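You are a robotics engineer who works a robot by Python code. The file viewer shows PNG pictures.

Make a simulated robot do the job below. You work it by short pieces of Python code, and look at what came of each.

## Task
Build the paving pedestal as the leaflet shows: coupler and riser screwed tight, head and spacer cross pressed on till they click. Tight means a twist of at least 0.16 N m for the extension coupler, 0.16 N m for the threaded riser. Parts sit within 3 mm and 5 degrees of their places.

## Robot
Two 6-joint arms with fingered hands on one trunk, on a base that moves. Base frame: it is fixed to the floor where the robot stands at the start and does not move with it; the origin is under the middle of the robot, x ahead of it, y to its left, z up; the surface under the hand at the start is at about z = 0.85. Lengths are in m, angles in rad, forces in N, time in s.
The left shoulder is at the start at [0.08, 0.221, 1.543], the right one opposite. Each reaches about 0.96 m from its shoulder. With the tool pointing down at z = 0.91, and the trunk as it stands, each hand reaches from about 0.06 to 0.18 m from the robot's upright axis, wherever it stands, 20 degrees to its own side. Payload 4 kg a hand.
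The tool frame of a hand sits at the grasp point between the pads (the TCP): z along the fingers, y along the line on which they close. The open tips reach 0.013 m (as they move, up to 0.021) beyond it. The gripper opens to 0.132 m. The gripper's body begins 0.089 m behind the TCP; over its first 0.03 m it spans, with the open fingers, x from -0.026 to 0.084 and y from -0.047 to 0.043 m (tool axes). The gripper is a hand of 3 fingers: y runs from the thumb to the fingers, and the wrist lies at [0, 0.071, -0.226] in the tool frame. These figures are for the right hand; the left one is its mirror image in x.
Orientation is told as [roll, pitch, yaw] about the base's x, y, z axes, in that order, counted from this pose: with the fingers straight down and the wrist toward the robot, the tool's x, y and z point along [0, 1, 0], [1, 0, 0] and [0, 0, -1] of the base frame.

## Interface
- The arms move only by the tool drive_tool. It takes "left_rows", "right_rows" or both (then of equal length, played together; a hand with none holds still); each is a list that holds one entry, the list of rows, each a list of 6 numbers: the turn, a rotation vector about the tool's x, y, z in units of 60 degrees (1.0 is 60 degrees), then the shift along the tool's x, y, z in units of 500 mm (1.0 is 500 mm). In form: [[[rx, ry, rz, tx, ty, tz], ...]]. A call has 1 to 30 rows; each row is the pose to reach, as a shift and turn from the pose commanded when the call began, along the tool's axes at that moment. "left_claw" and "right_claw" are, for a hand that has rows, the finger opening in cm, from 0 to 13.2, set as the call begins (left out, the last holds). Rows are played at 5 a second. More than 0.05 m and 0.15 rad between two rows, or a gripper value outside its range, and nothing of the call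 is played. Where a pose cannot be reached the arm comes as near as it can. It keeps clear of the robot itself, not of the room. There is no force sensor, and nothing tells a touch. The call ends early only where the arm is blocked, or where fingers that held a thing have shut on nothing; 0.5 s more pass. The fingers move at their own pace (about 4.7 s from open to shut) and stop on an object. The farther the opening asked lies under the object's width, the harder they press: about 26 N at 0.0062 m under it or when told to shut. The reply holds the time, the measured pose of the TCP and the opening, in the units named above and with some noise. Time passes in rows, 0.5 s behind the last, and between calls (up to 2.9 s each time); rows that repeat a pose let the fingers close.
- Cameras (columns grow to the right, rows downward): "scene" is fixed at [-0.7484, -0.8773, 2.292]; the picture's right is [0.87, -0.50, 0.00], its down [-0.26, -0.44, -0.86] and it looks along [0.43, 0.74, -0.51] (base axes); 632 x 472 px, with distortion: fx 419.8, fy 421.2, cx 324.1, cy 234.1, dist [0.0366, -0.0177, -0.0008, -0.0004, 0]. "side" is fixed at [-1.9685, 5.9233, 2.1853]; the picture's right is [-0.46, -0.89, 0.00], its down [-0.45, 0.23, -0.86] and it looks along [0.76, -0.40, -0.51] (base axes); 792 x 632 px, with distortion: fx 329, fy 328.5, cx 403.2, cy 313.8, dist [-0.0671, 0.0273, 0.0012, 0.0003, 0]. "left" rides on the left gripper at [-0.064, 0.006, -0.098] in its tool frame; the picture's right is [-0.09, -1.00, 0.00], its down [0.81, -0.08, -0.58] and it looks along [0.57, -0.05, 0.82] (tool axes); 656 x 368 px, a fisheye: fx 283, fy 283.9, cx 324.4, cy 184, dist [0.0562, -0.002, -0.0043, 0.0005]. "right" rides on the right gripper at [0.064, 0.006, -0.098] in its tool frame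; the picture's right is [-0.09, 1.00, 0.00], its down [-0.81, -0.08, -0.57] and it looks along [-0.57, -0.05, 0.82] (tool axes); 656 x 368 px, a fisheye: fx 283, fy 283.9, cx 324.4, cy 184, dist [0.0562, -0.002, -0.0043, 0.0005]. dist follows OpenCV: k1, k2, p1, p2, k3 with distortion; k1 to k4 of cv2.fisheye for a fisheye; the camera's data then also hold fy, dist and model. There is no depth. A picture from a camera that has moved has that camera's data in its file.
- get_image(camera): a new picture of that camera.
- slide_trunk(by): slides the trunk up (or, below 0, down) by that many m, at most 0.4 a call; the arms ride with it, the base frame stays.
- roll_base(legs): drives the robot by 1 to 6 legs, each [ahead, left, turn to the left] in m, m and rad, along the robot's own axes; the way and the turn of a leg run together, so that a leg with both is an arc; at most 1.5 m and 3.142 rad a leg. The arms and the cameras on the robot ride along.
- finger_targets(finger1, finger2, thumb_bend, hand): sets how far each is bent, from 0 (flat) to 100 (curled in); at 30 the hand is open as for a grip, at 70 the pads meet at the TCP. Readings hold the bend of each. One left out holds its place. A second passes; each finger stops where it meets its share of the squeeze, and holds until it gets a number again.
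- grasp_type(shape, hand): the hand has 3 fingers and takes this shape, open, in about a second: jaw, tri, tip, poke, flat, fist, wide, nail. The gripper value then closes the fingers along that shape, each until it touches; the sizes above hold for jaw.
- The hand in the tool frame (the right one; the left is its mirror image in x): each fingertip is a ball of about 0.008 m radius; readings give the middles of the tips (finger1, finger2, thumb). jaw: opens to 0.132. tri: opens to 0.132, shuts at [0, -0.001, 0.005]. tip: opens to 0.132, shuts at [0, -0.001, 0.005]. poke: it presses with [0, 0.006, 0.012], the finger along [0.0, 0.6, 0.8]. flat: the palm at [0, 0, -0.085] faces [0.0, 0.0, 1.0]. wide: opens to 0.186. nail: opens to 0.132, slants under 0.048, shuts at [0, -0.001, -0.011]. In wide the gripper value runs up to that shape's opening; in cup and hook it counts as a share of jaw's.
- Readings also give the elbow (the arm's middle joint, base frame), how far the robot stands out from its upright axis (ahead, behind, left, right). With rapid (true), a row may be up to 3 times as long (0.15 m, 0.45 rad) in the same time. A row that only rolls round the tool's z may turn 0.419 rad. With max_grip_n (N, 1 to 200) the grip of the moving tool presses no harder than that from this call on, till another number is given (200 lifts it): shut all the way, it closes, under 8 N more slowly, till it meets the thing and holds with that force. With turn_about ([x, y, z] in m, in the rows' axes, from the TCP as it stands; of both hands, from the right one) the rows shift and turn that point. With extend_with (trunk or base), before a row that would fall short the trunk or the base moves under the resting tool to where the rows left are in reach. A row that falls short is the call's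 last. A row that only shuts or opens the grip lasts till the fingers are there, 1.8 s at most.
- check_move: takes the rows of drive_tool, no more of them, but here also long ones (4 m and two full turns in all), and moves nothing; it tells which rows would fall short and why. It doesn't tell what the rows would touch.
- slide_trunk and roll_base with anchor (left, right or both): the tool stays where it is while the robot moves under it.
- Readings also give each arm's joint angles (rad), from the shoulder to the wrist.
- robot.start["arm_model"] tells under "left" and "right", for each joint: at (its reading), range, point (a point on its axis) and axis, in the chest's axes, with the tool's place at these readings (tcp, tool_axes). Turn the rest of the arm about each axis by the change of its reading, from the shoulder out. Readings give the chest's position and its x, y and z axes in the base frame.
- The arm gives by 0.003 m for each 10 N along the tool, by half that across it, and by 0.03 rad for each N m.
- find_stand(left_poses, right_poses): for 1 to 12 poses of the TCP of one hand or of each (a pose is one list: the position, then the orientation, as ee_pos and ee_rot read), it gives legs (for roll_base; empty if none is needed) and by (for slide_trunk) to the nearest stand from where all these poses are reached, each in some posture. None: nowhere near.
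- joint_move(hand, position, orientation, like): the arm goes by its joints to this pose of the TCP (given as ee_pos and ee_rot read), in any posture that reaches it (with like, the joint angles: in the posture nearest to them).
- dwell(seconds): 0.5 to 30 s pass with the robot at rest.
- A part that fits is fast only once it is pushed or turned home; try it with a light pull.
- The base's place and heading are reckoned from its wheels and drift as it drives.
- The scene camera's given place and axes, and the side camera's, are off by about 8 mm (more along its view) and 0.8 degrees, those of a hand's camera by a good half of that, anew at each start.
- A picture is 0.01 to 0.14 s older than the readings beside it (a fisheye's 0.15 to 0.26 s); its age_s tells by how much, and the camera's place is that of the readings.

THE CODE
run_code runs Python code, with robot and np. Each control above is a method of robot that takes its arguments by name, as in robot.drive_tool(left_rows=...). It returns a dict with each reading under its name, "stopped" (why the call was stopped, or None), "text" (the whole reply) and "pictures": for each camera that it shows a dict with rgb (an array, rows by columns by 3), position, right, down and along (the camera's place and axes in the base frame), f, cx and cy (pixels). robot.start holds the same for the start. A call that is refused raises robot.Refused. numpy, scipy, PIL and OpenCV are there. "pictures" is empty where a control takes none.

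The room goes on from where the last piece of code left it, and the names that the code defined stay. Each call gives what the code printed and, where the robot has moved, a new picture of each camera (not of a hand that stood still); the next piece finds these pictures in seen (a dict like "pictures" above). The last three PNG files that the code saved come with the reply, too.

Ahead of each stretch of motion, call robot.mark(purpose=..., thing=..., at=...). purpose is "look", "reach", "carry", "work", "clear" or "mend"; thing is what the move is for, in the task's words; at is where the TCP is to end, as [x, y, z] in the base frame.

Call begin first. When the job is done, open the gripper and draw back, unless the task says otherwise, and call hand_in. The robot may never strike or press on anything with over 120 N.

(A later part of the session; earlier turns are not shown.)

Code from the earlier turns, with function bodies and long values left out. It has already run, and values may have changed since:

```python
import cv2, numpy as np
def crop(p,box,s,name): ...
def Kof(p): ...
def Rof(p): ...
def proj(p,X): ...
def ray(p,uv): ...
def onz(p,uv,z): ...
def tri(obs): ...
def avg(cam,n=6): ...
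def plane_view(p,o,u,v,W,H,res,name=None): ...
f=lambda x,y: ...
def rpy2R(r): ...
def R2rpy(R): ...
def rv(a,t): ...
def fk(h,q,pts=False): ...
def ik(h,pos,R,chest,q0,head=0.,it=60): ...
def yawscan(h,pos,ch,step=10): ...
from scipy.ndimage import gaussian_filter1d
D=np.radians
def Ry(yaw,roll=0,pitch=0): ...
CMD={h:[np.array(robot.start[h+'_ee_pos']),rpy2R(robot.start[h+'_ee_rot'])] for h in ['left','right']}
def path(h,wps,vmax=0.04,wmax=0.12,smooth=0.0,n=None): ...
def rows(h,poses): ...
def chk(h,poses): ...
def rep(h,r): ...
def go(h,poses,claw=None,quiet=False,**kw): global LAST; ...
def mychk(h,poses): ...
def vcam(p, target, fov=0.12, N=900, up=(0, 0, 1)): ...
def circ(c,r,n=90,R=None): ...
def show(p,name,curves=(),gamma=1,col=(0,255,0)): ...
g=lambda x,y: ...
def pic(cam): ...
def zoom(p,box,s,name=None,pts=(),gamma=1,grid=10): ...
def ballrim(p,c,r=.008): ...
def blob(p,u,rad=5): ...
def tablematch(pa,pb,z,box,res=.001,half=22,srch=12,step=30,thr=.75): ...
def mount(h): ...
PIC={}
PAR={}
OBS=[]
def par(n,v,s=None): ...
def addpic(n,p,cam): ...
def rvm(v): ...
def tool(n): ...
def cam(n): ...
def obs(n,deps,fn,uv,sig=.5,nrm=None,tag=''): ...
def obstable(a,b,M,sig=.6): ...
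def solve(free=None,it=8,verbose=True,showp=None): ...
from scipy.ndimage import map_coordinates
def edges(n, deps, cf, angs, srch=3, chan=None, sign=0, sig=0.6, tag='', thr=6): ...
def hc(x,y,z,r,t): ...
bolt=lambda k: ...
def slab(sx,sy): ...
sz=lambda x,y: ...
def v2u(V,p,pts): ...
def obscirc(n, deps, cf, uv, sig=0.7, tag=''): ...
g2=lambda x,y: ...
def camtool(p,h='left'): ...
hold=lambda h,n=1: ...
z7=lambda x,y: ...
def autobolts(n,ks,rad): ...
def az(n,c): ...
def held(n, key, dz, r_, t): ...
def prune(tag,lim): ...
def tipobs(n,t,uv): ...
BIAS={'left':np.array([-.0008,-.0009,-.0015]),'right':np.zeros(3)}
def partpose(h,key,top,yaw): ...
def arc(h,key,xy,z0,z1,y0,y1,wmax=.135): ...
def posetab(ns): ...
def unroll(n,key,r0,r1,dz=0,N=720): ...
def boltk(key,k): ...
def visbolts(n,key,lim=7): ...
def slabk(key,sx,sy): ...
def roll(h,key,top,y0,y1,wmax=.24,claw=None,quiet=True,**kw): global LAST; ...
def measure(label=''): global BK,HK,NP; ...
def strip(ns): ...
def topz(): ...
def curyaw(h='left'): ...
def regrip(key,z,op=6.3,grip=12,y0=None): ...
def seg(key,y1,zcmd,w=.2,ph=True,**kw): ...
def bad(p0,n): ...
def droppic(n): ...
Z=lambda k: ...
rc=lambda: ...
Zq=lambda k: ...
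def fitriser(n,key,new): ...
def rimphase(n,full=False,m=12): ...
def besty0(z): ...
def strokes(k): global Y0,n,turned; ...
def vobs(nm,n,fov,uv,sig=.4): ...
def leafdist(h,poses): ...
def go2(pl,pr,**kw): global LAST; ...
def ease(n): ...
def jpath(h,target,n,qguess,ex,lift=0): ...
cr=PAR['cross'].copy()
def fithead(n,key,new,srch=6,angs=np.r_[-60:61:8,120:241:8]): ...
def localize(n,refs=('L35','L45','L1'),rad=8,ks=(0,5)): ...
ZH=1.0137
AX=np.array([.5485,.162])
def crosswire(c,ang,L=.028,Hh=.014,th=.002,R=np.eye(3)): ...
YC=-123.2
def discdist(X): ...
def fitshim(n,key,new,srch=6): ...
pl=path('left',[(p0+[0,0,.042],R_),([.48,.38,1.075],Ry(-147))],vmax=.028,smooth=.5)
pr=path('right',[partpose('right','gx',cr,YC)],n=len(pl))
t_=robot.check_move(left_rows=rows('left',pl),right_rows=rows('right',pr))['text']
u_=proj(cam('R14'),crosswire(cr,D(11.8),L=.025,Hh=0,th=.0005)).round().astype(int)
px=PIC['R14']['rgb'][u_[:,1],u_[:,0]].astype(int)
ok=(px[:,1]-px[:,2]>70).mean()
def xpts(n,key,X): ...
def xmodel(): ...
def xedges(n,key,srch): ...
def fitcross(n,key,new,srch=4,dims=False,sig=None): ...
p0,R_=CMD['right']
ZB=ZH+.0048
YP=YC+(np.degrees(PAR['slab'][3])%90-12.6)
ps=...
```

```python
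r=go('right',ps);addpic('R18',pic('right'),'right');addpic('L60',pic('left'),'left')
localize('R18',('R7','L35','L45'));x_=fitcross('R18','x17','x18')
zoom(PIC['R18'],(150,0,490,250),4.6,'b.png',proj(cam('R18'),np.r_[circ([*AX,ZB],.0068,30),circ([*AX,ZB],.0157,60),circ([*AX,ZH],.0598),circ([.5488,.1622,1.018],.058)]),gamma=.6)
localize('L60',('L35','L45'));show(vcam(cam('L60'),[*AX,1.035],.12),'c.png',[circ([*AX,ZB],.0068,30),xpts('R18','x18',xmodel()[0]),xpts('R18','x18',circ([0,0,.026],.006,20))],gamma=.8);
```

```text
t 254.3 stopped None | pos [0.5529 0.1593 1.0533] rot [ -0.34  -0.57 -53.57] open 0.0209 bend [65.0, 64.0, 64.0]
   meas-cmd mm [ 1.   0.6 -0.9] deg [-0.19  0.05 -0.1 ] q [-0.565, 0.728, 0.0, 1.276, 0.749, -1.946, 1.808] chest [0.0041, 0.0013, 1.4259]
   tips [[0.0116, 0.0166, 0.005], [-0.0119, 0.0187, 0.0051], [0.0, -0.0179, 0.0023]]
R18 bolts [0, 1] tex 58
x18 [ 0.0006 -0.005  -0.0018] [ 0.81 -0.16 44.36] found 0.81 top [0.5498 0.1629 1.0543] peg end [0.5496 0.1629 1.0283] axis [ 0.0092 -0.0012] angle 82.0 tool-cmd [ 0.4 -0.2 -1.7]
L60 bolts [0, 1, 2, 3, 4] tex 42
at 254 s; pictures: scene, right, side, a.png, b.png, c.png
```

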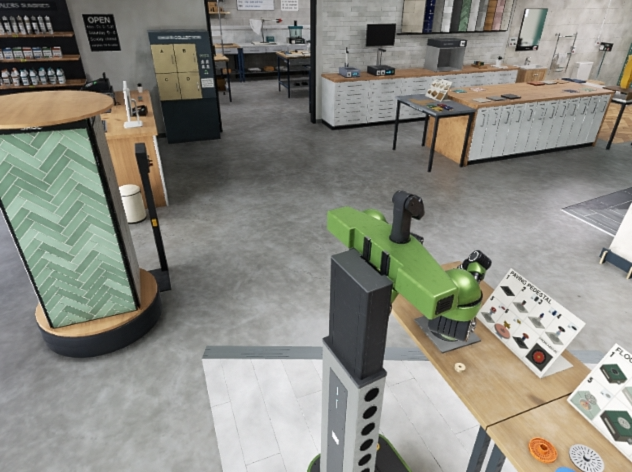

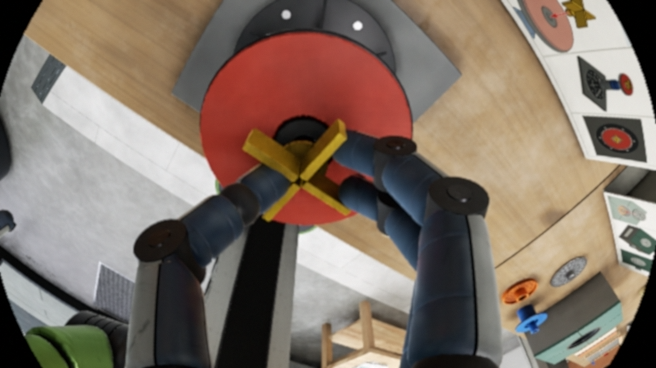

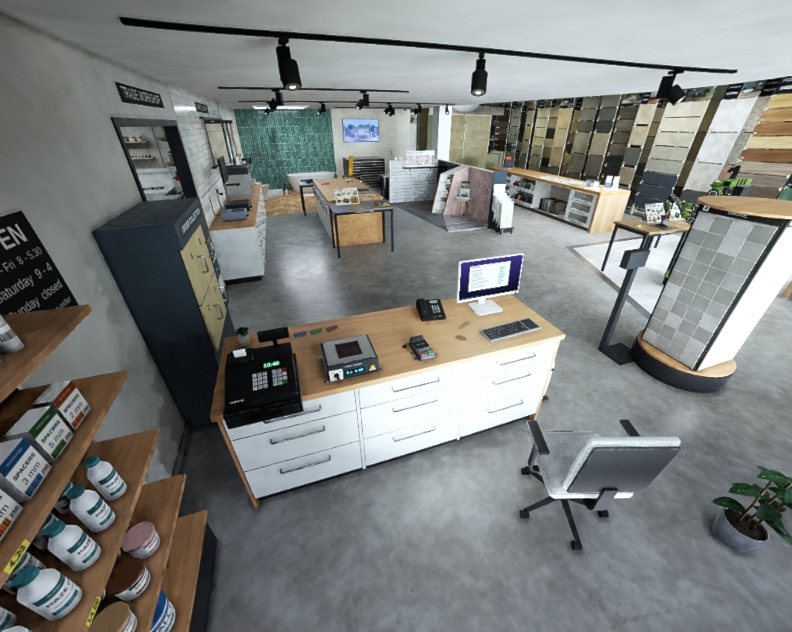

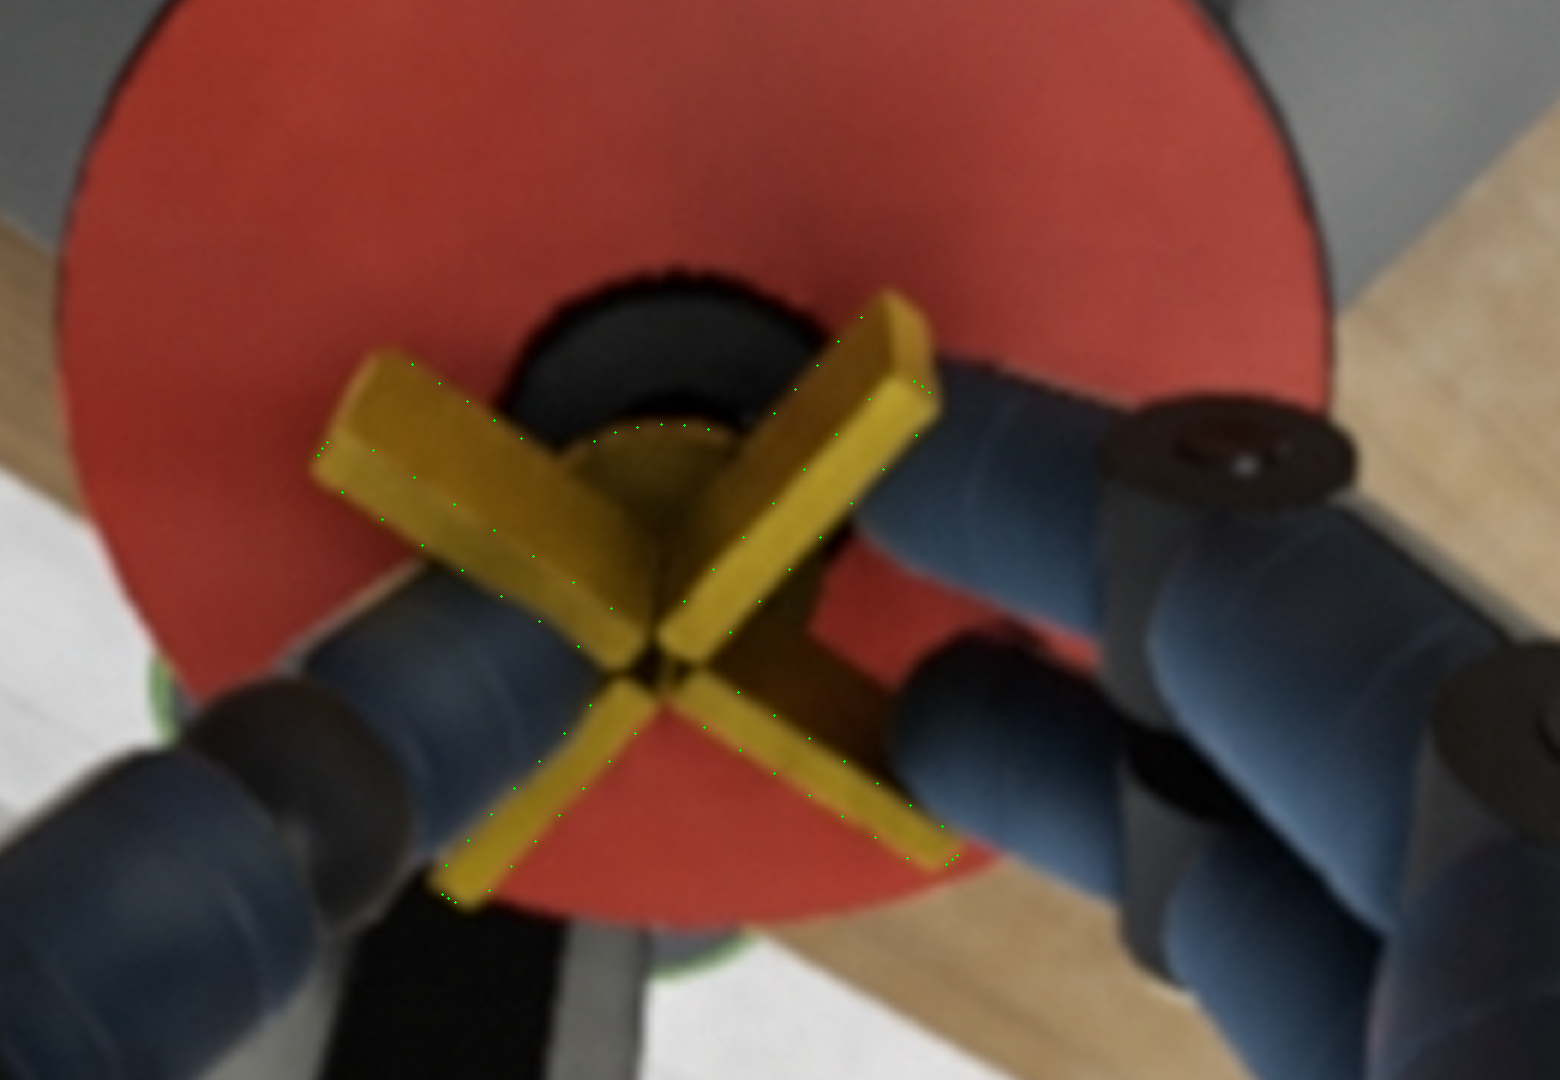

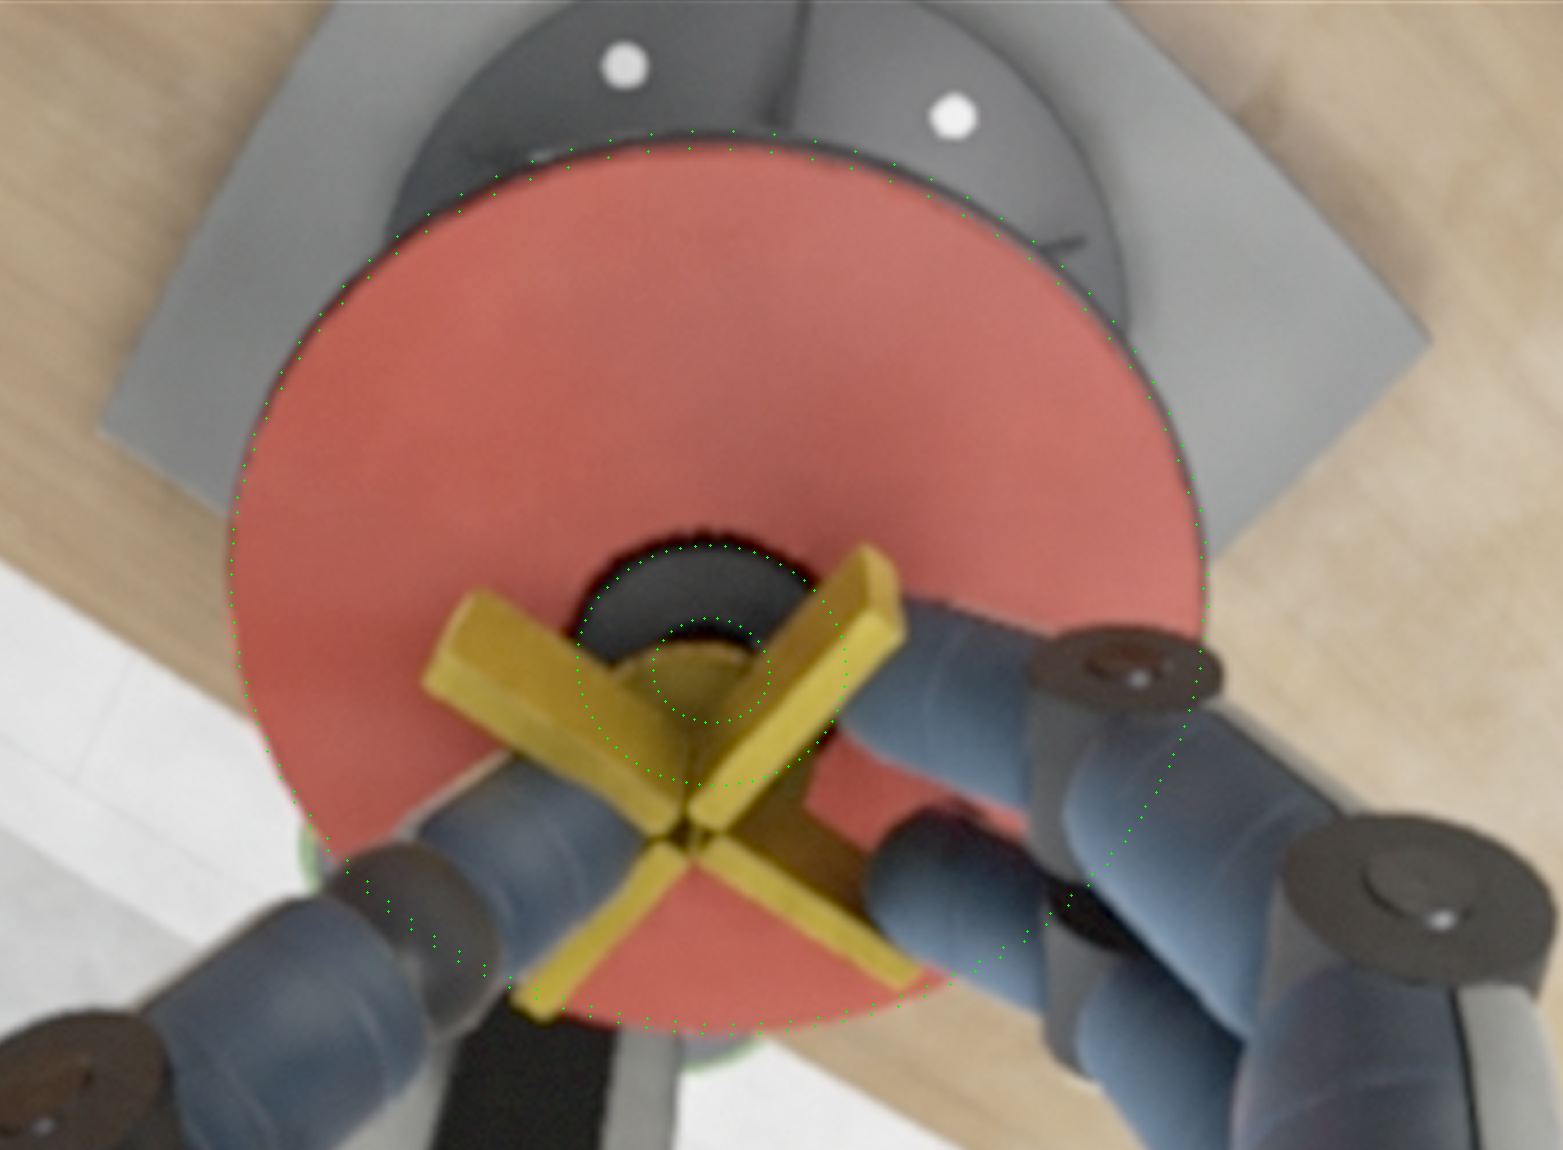

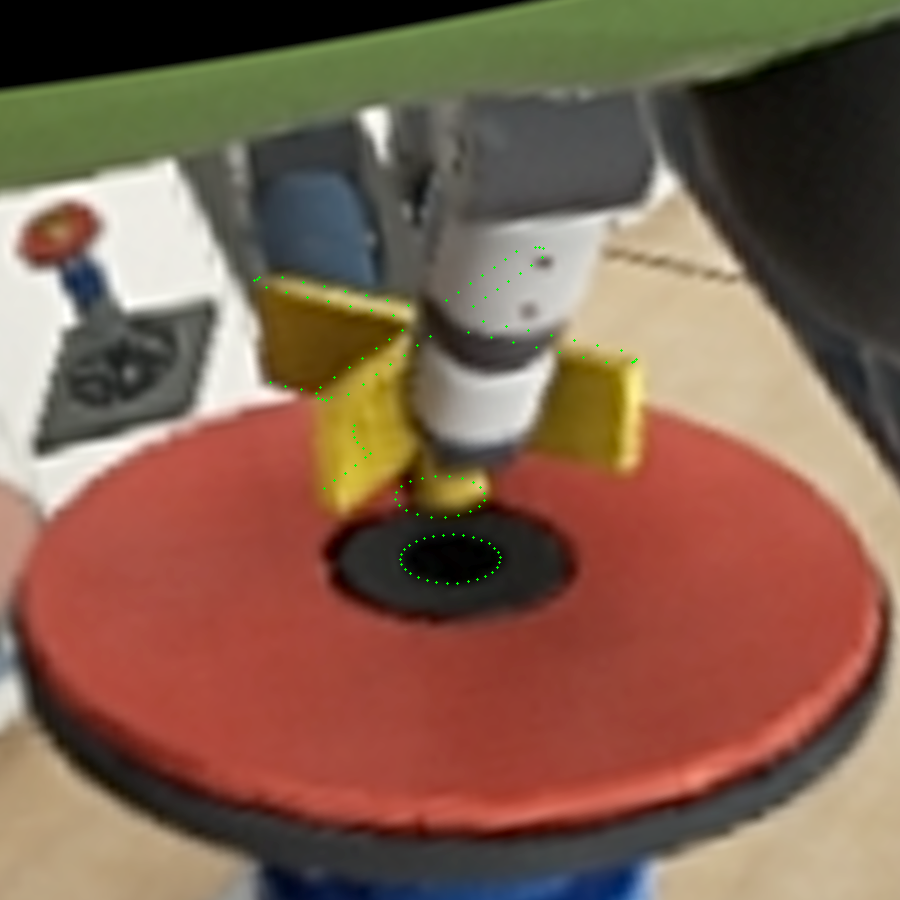

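```python
def look(k,prev):
    n='R%d'%k;addpic(n,pic('right'),'right');m='L%d'%(k+50);addpic(m,pic('left'),'left')
    localize(n,('R18',));x_=fitcross(n,prev,'x%d'%k);localize(m,('L60',))
    show(vcam(cam(m),[*AX,1.03],.12),'c.png',[circ([*AX,ZB],.0157,40),xpts(n,'x%d'%k,xmodel()[0])],gamma=.8);print('top over boss',x_[2]-ZB);return x_
p0,R_=CMD['right'];d_=np.array([-.0007,-.0005])
r=go('right',path('right',[(p0+[*d_,-.005],R_),(p0+[*d_,-.0155],R_)],vmax=.004))
x_=look(19,'x18')
```

```text
t 255.9 stopped None | pos [0.5525 0.1587 1.0378] rot [ -0.34  -0.57 -53.57] open 0.021 bend [65.0, 64.0, 63.0]
   meas-cmd mm [ 1.3  0.5 -0.9] deg [-0.19  0.05 -0.1 ] q [-0.565, 0.71, 0.0, 1.262, 0.74, -1.923, 1.785] chest [0.0041, 0.0013, 1.4259]
   tips [[0.0116, 0.0166, 0.005], [-0.0117, 0.0182, 0.005], [0.0, -0.0179, 0.0023]]
R19 bolts [0, 1] tex 59
x19 [ 0.0004 -0.0054 -0.0015] [ 0.21 -0.28 44.38] found 0.8 top [0.5484 0.1622 1.04  ] peg end [0.5482 0.162  1.014 ] axis [0.0053 0.0092] angle 82.1 tool-cmd [ 0.1 -0.6 -0.2]
L69 bolts [0, 1, 2, 3, 4] tex 97
top over boss 0.021509620502456084
at 256 s; pictures: scene, right, side, a.png, c.png
```

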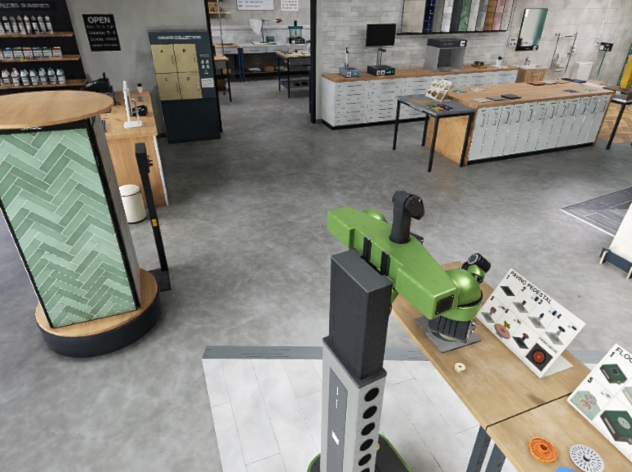

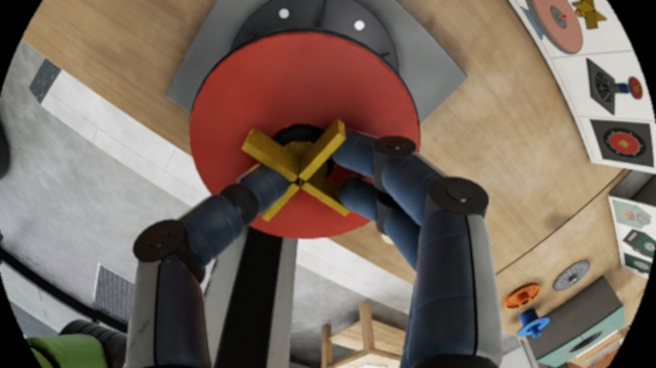

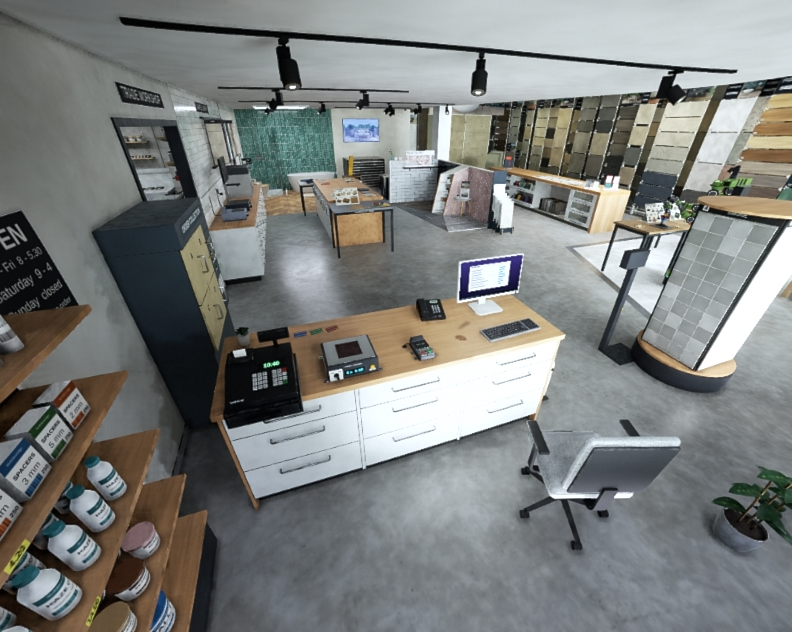

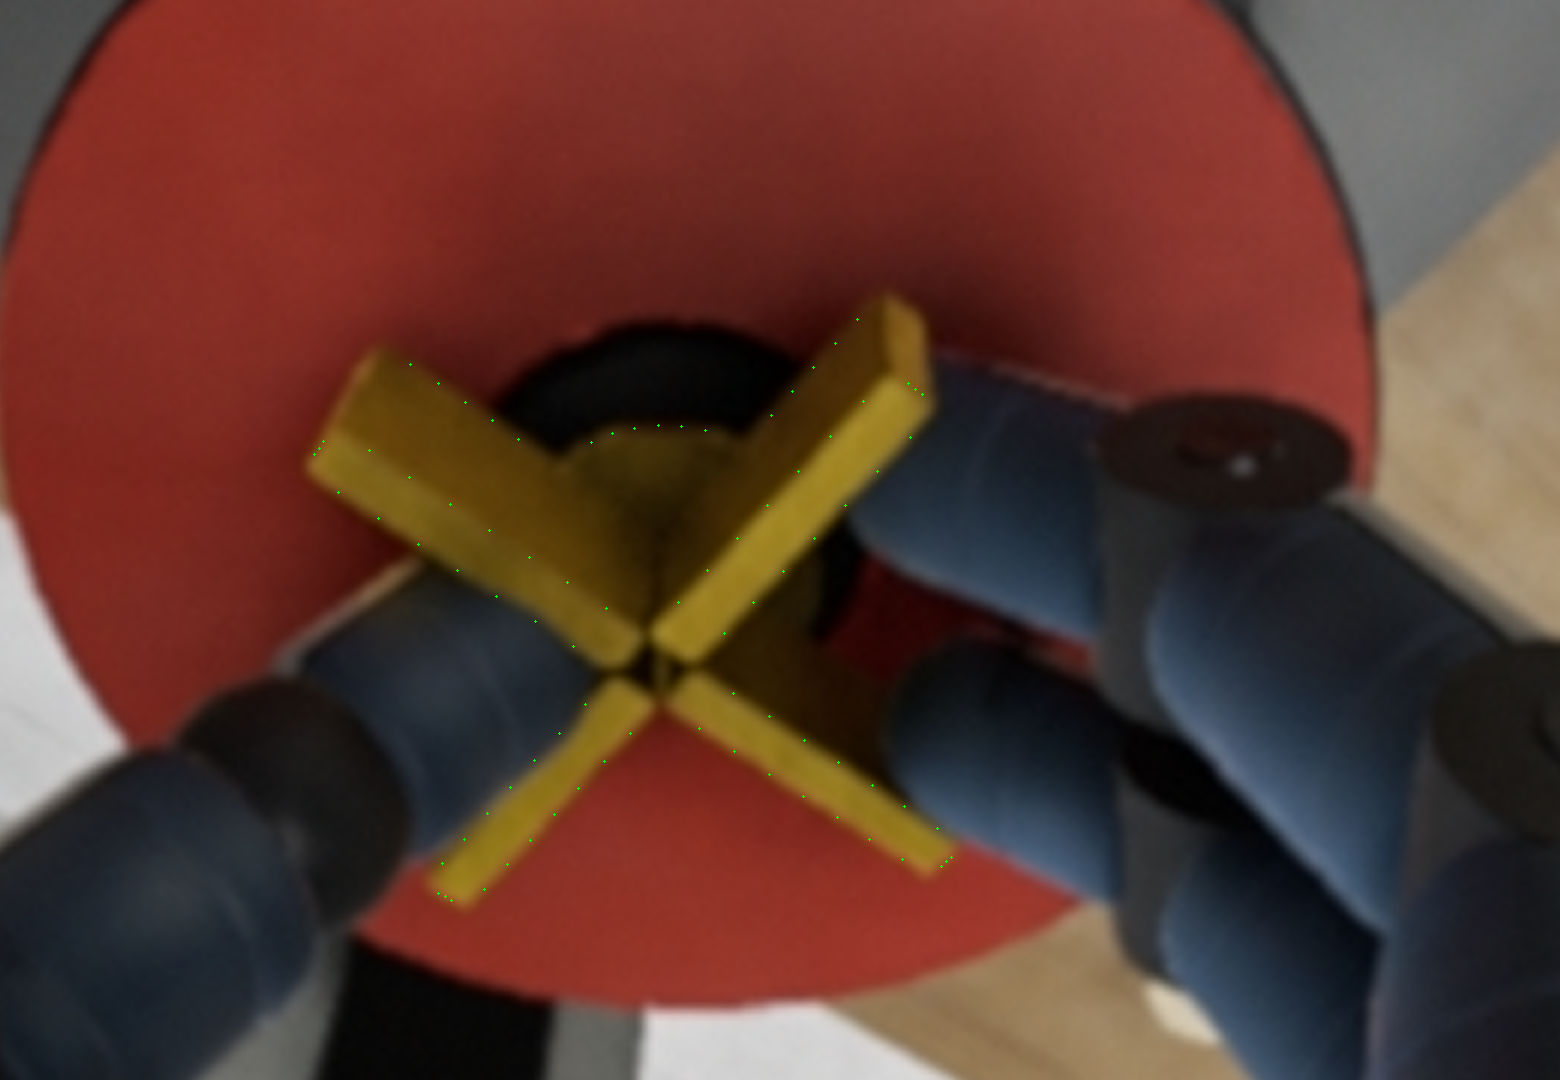

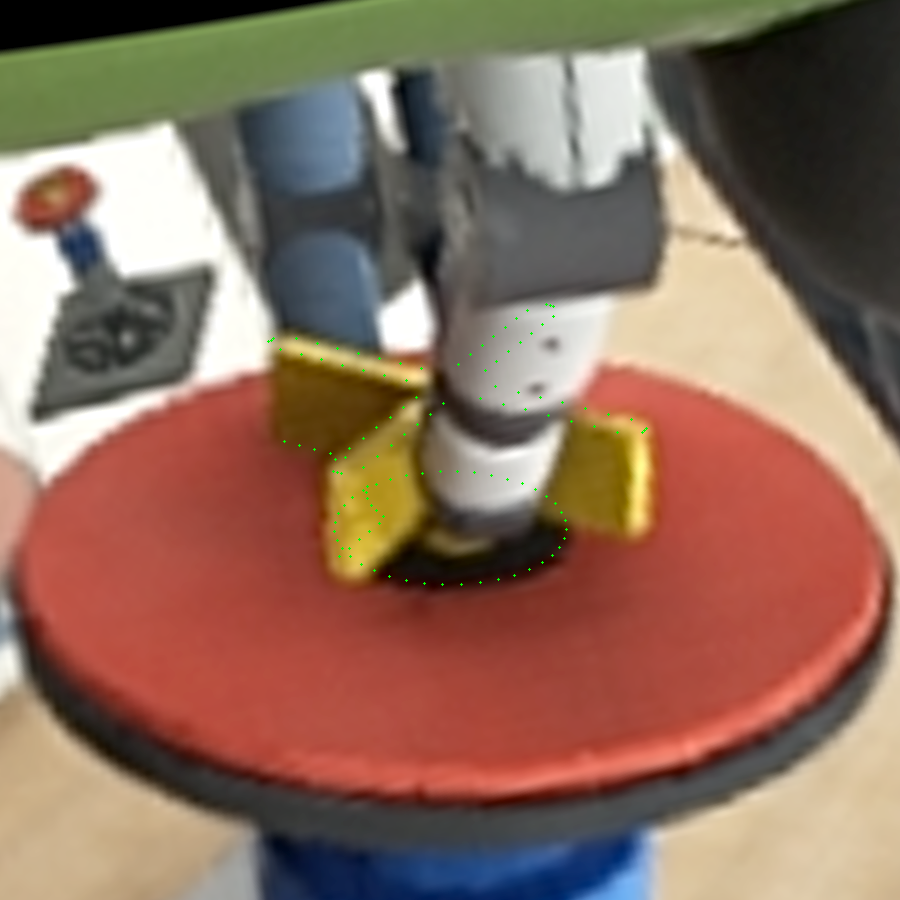

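```python
robot.mark(purpose='work',thing='spacer cross',at=[float(AX[0]),float(AX[1]),1.033])
p0,R_=CMD['right']
r=go('right',path('right',[(p0+[0,0,-.0105],R_)],vmax=.0025),max_grip_n=22)
x_=look(20,'x19')
```

```text
t 257.5 stopped None | pos [0.5505 0.1584 1.0316] rot [  0.    -0.63 -53.8 ] open 0.0211 bend [65.0, 65.0, 64.0]
   meas-cmd mm [-0.7  0.2  3.4] deg [-0.03 -0.26 -0.32] q [-0.565, 0.703, 0.0, 1.255, 0.733, -1.908, 1.772] chest [0.0021, 0.0005, 1.4272]
   tips [[0.0125, 0.0167, 0.0048], [-0.0113, 0.0186, 0.0046], [0.0006, -0.0169, 0.0023]]
R20 bolts [0, 1] tex 58
x20 [ 0.0007 -0.0053 -0.0025] [ 0.39 -0.1  44.21] found 0.79 top [0.5484 0.1622 1.0344] peg end [0.5485 0.1622 1.0084] axis [-0.0025  0.0028] angle 82.1 tool-cmd [-0.2 -0.7  3.7]
L70 bolts [0, 1, 2, 3, 4] tex 97
top over boss 0.015856488037060634
at 257 s; pictures: scene, right, side, a.png, c.png
```

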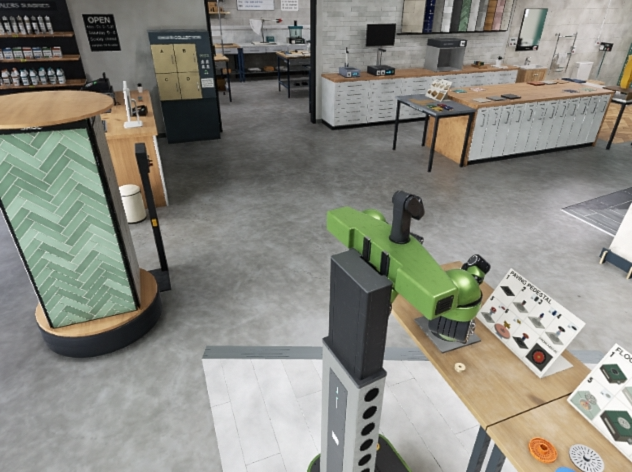

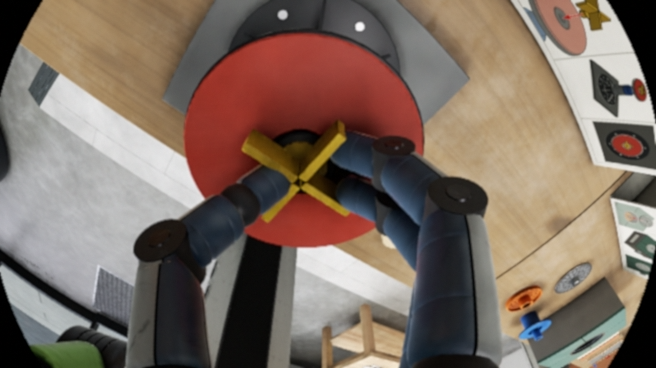

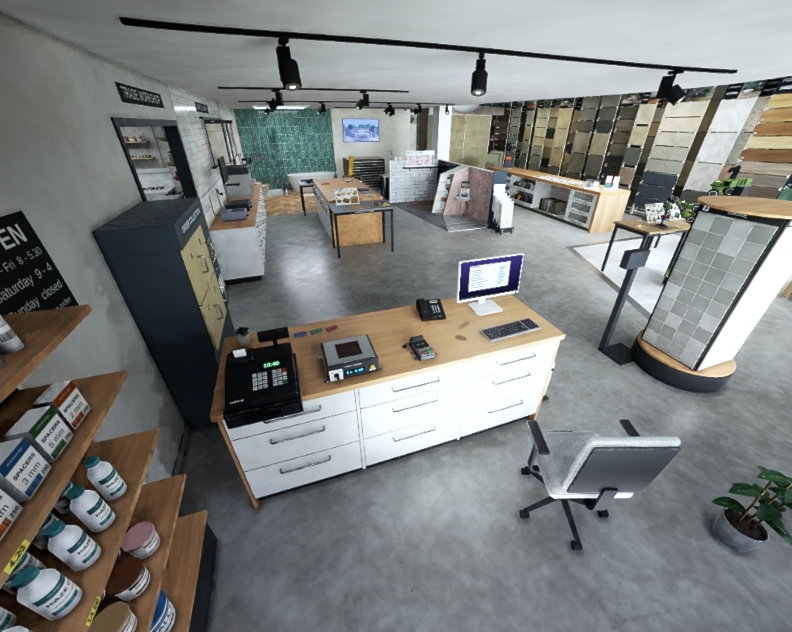

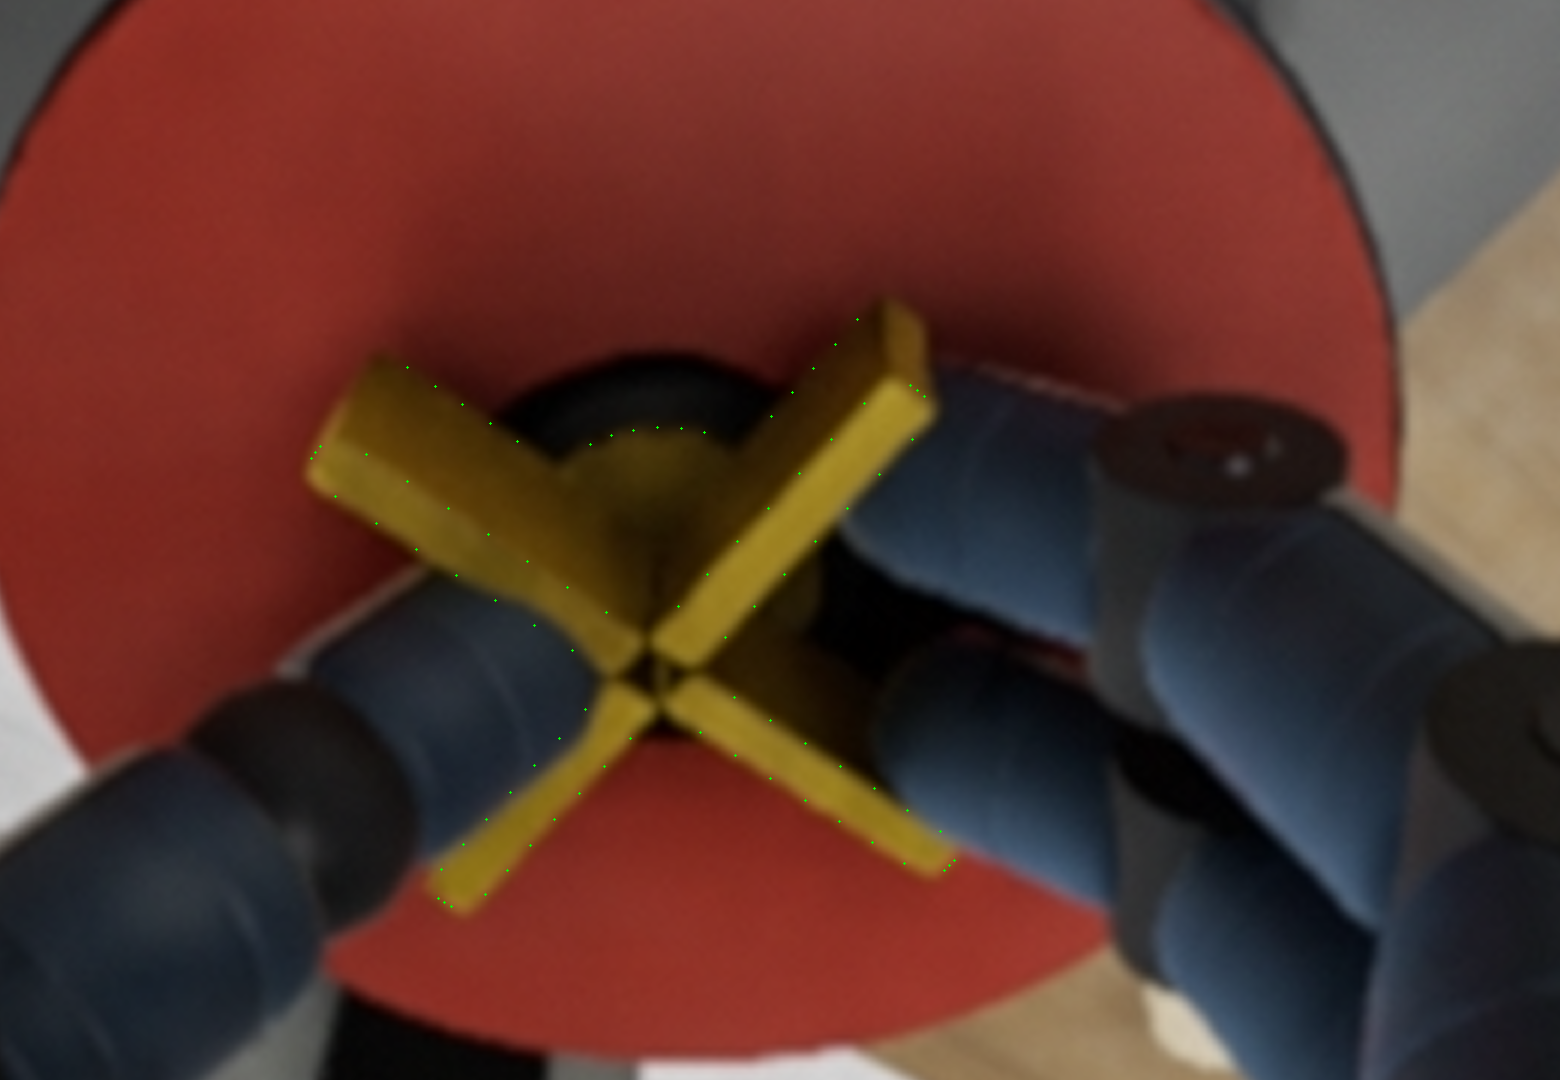

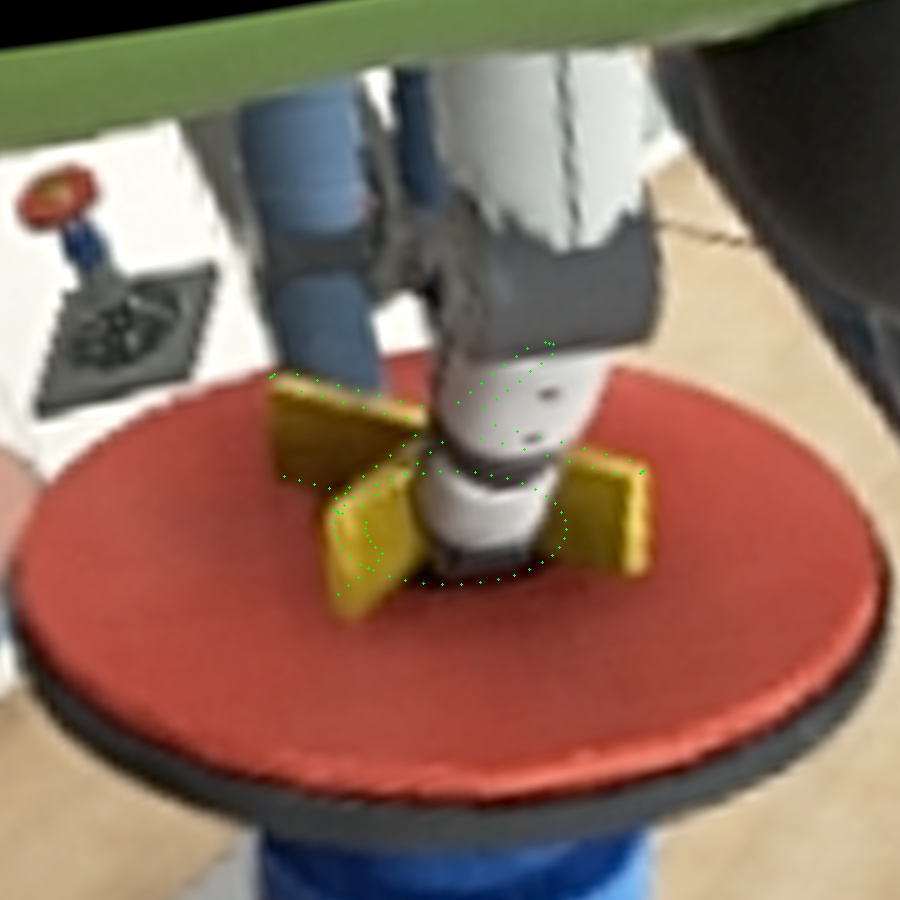

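```python
robot.mark(purpose='work',thing='spacer cross',at=[0.5505,0.158,1.031])
p0,R_=CMD['right']; print(p0)
r=go('right',path('right',[(p0+np.array([0,0,-0.0035]),R_)],vmax=.003))
x_=look(21,'x20')
```

```text
[0.5512 0.1582 1.0282]
t 258.1 stopped None | pos [0.5506 0.1584 1.0315] rot [  0.11  -0.63 -53.8 ] open 0.0217 bend [65.0, 65.0, 64.0]
   meas-cmd mm [-0.6  0.2  6.8] deg [ 0.03 -0.36 -0.32] q [-0.564, 0.705, 0.0, 1.251, 0.733, -1.906, 1.77] chest [0.0009, 0.0016, 1.4272]
   tips [[0.0125, 0.0167, 0.0048], [-0.0113, 0.0186, 0.0046], [0.0006, -0.0169, 0.0023]]
R21 bolts [0, 1] tex 58
x21 [ 0.0005 -0.0054 -0.0021] [ 0.45 -0.6  44.23] found 0.81 top [0.5483 0.162  1.0338] peg end [0.5482 0.1619 1.0078] axis [0.0034 0.0054] angle 82.1 tool-cmd [-0.1 -0.8  6.9]
L71 bolts [0, 1, 2, 3, 4] tex 95
top over boss 0.015264038537183167
at 258 s; pictures: scene, side, a.png, c.png
```

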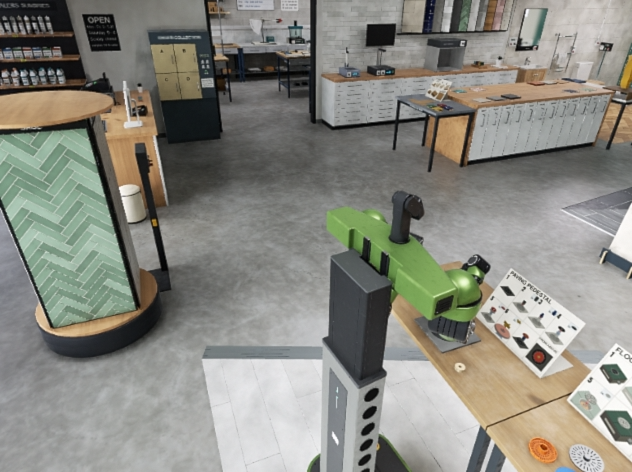

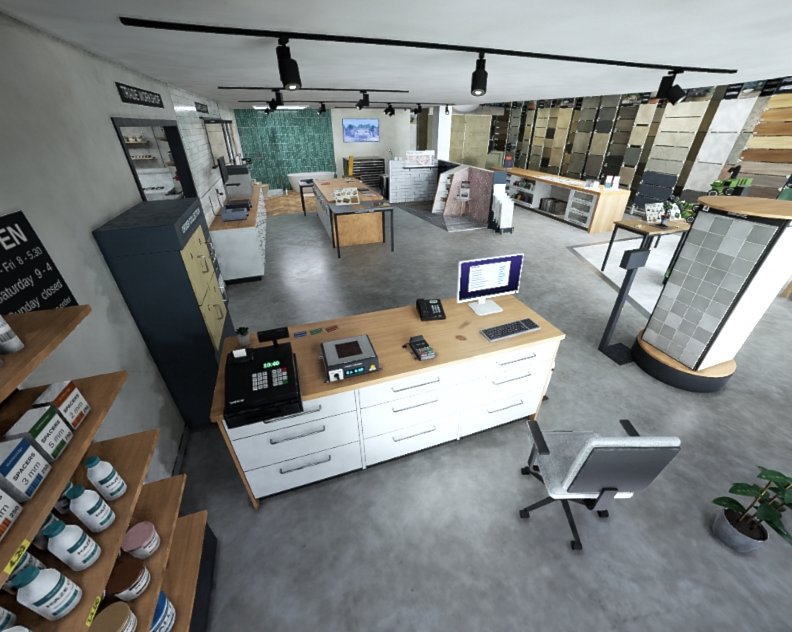

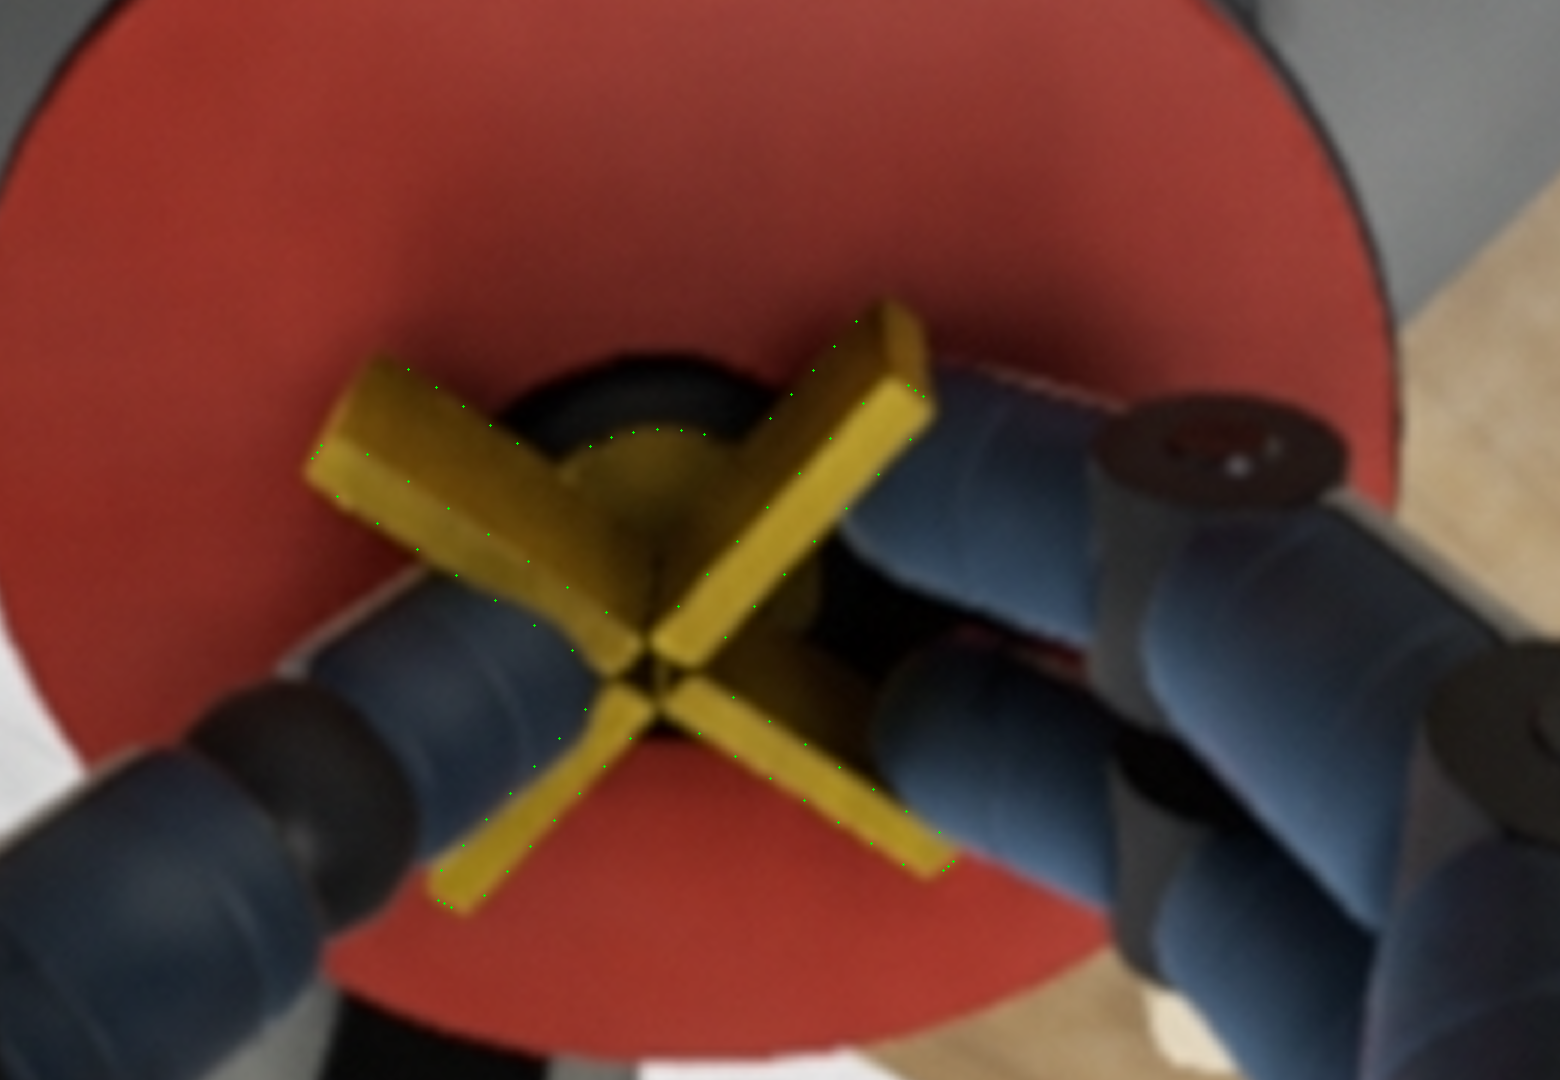

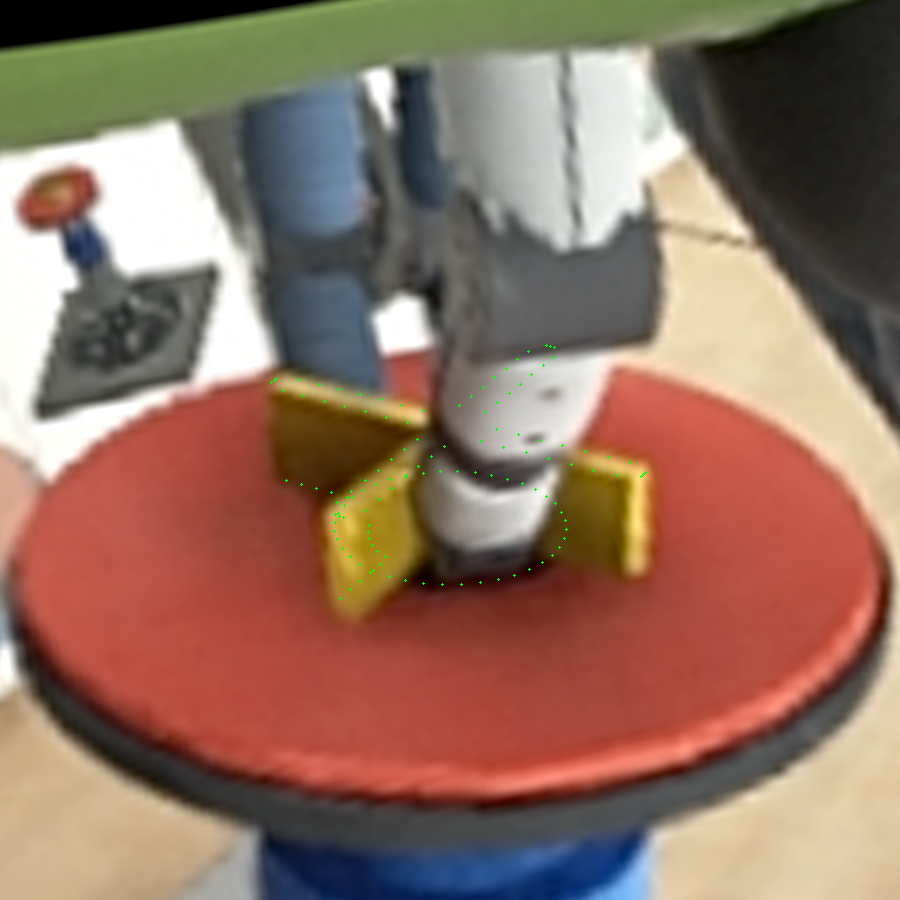

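```python
p0,R_=CMD['right']
r=go('right',path('right',[(p0+np.array([0,0,0.0100]),R_)],vmax=.003))
x_=look(22,'x21')
```

```text
t 259.4 stopped None | pos [0.5506 0.1582 1.0318] rot [ -0.23  -0.63 -53.69] open 0.0216 bend [65.0, 65.0, 64.0]
   meas-cmd mm [-0.6 -0.  -2.9] deg [-0.17 -0.08 -0.21] q [-0.564, 0.705, 0.0, 1.257, 0.737, -1.915, 1.775] chest [0.0032, 0.0014, 1.4267]
   tips [[0.0125, 0.0167, 0.0048], [-0.0123, 0.0167, 0.0033], [0.0006, -0.0169, 0.0023]]
R22 bolts [0, 1] tex 58
x22 [ 0.0006 -0.0054 -0.0022] [ 0.43 -0.07 44.2 ] found 0.82 top [0.5485 0.1621 1.0342] peg end [0.5485 0.162  1.0082] axis [0.0016 0.0031] angle 82.2 tool-cmd [ 0.2 -0.9 -2.7]
L72 bolts [0, 1, 2, 3, 4] tex 93
top over boss 0.01570369254795878
at 259 s; pictures: scene, side, a.png, c.png
```

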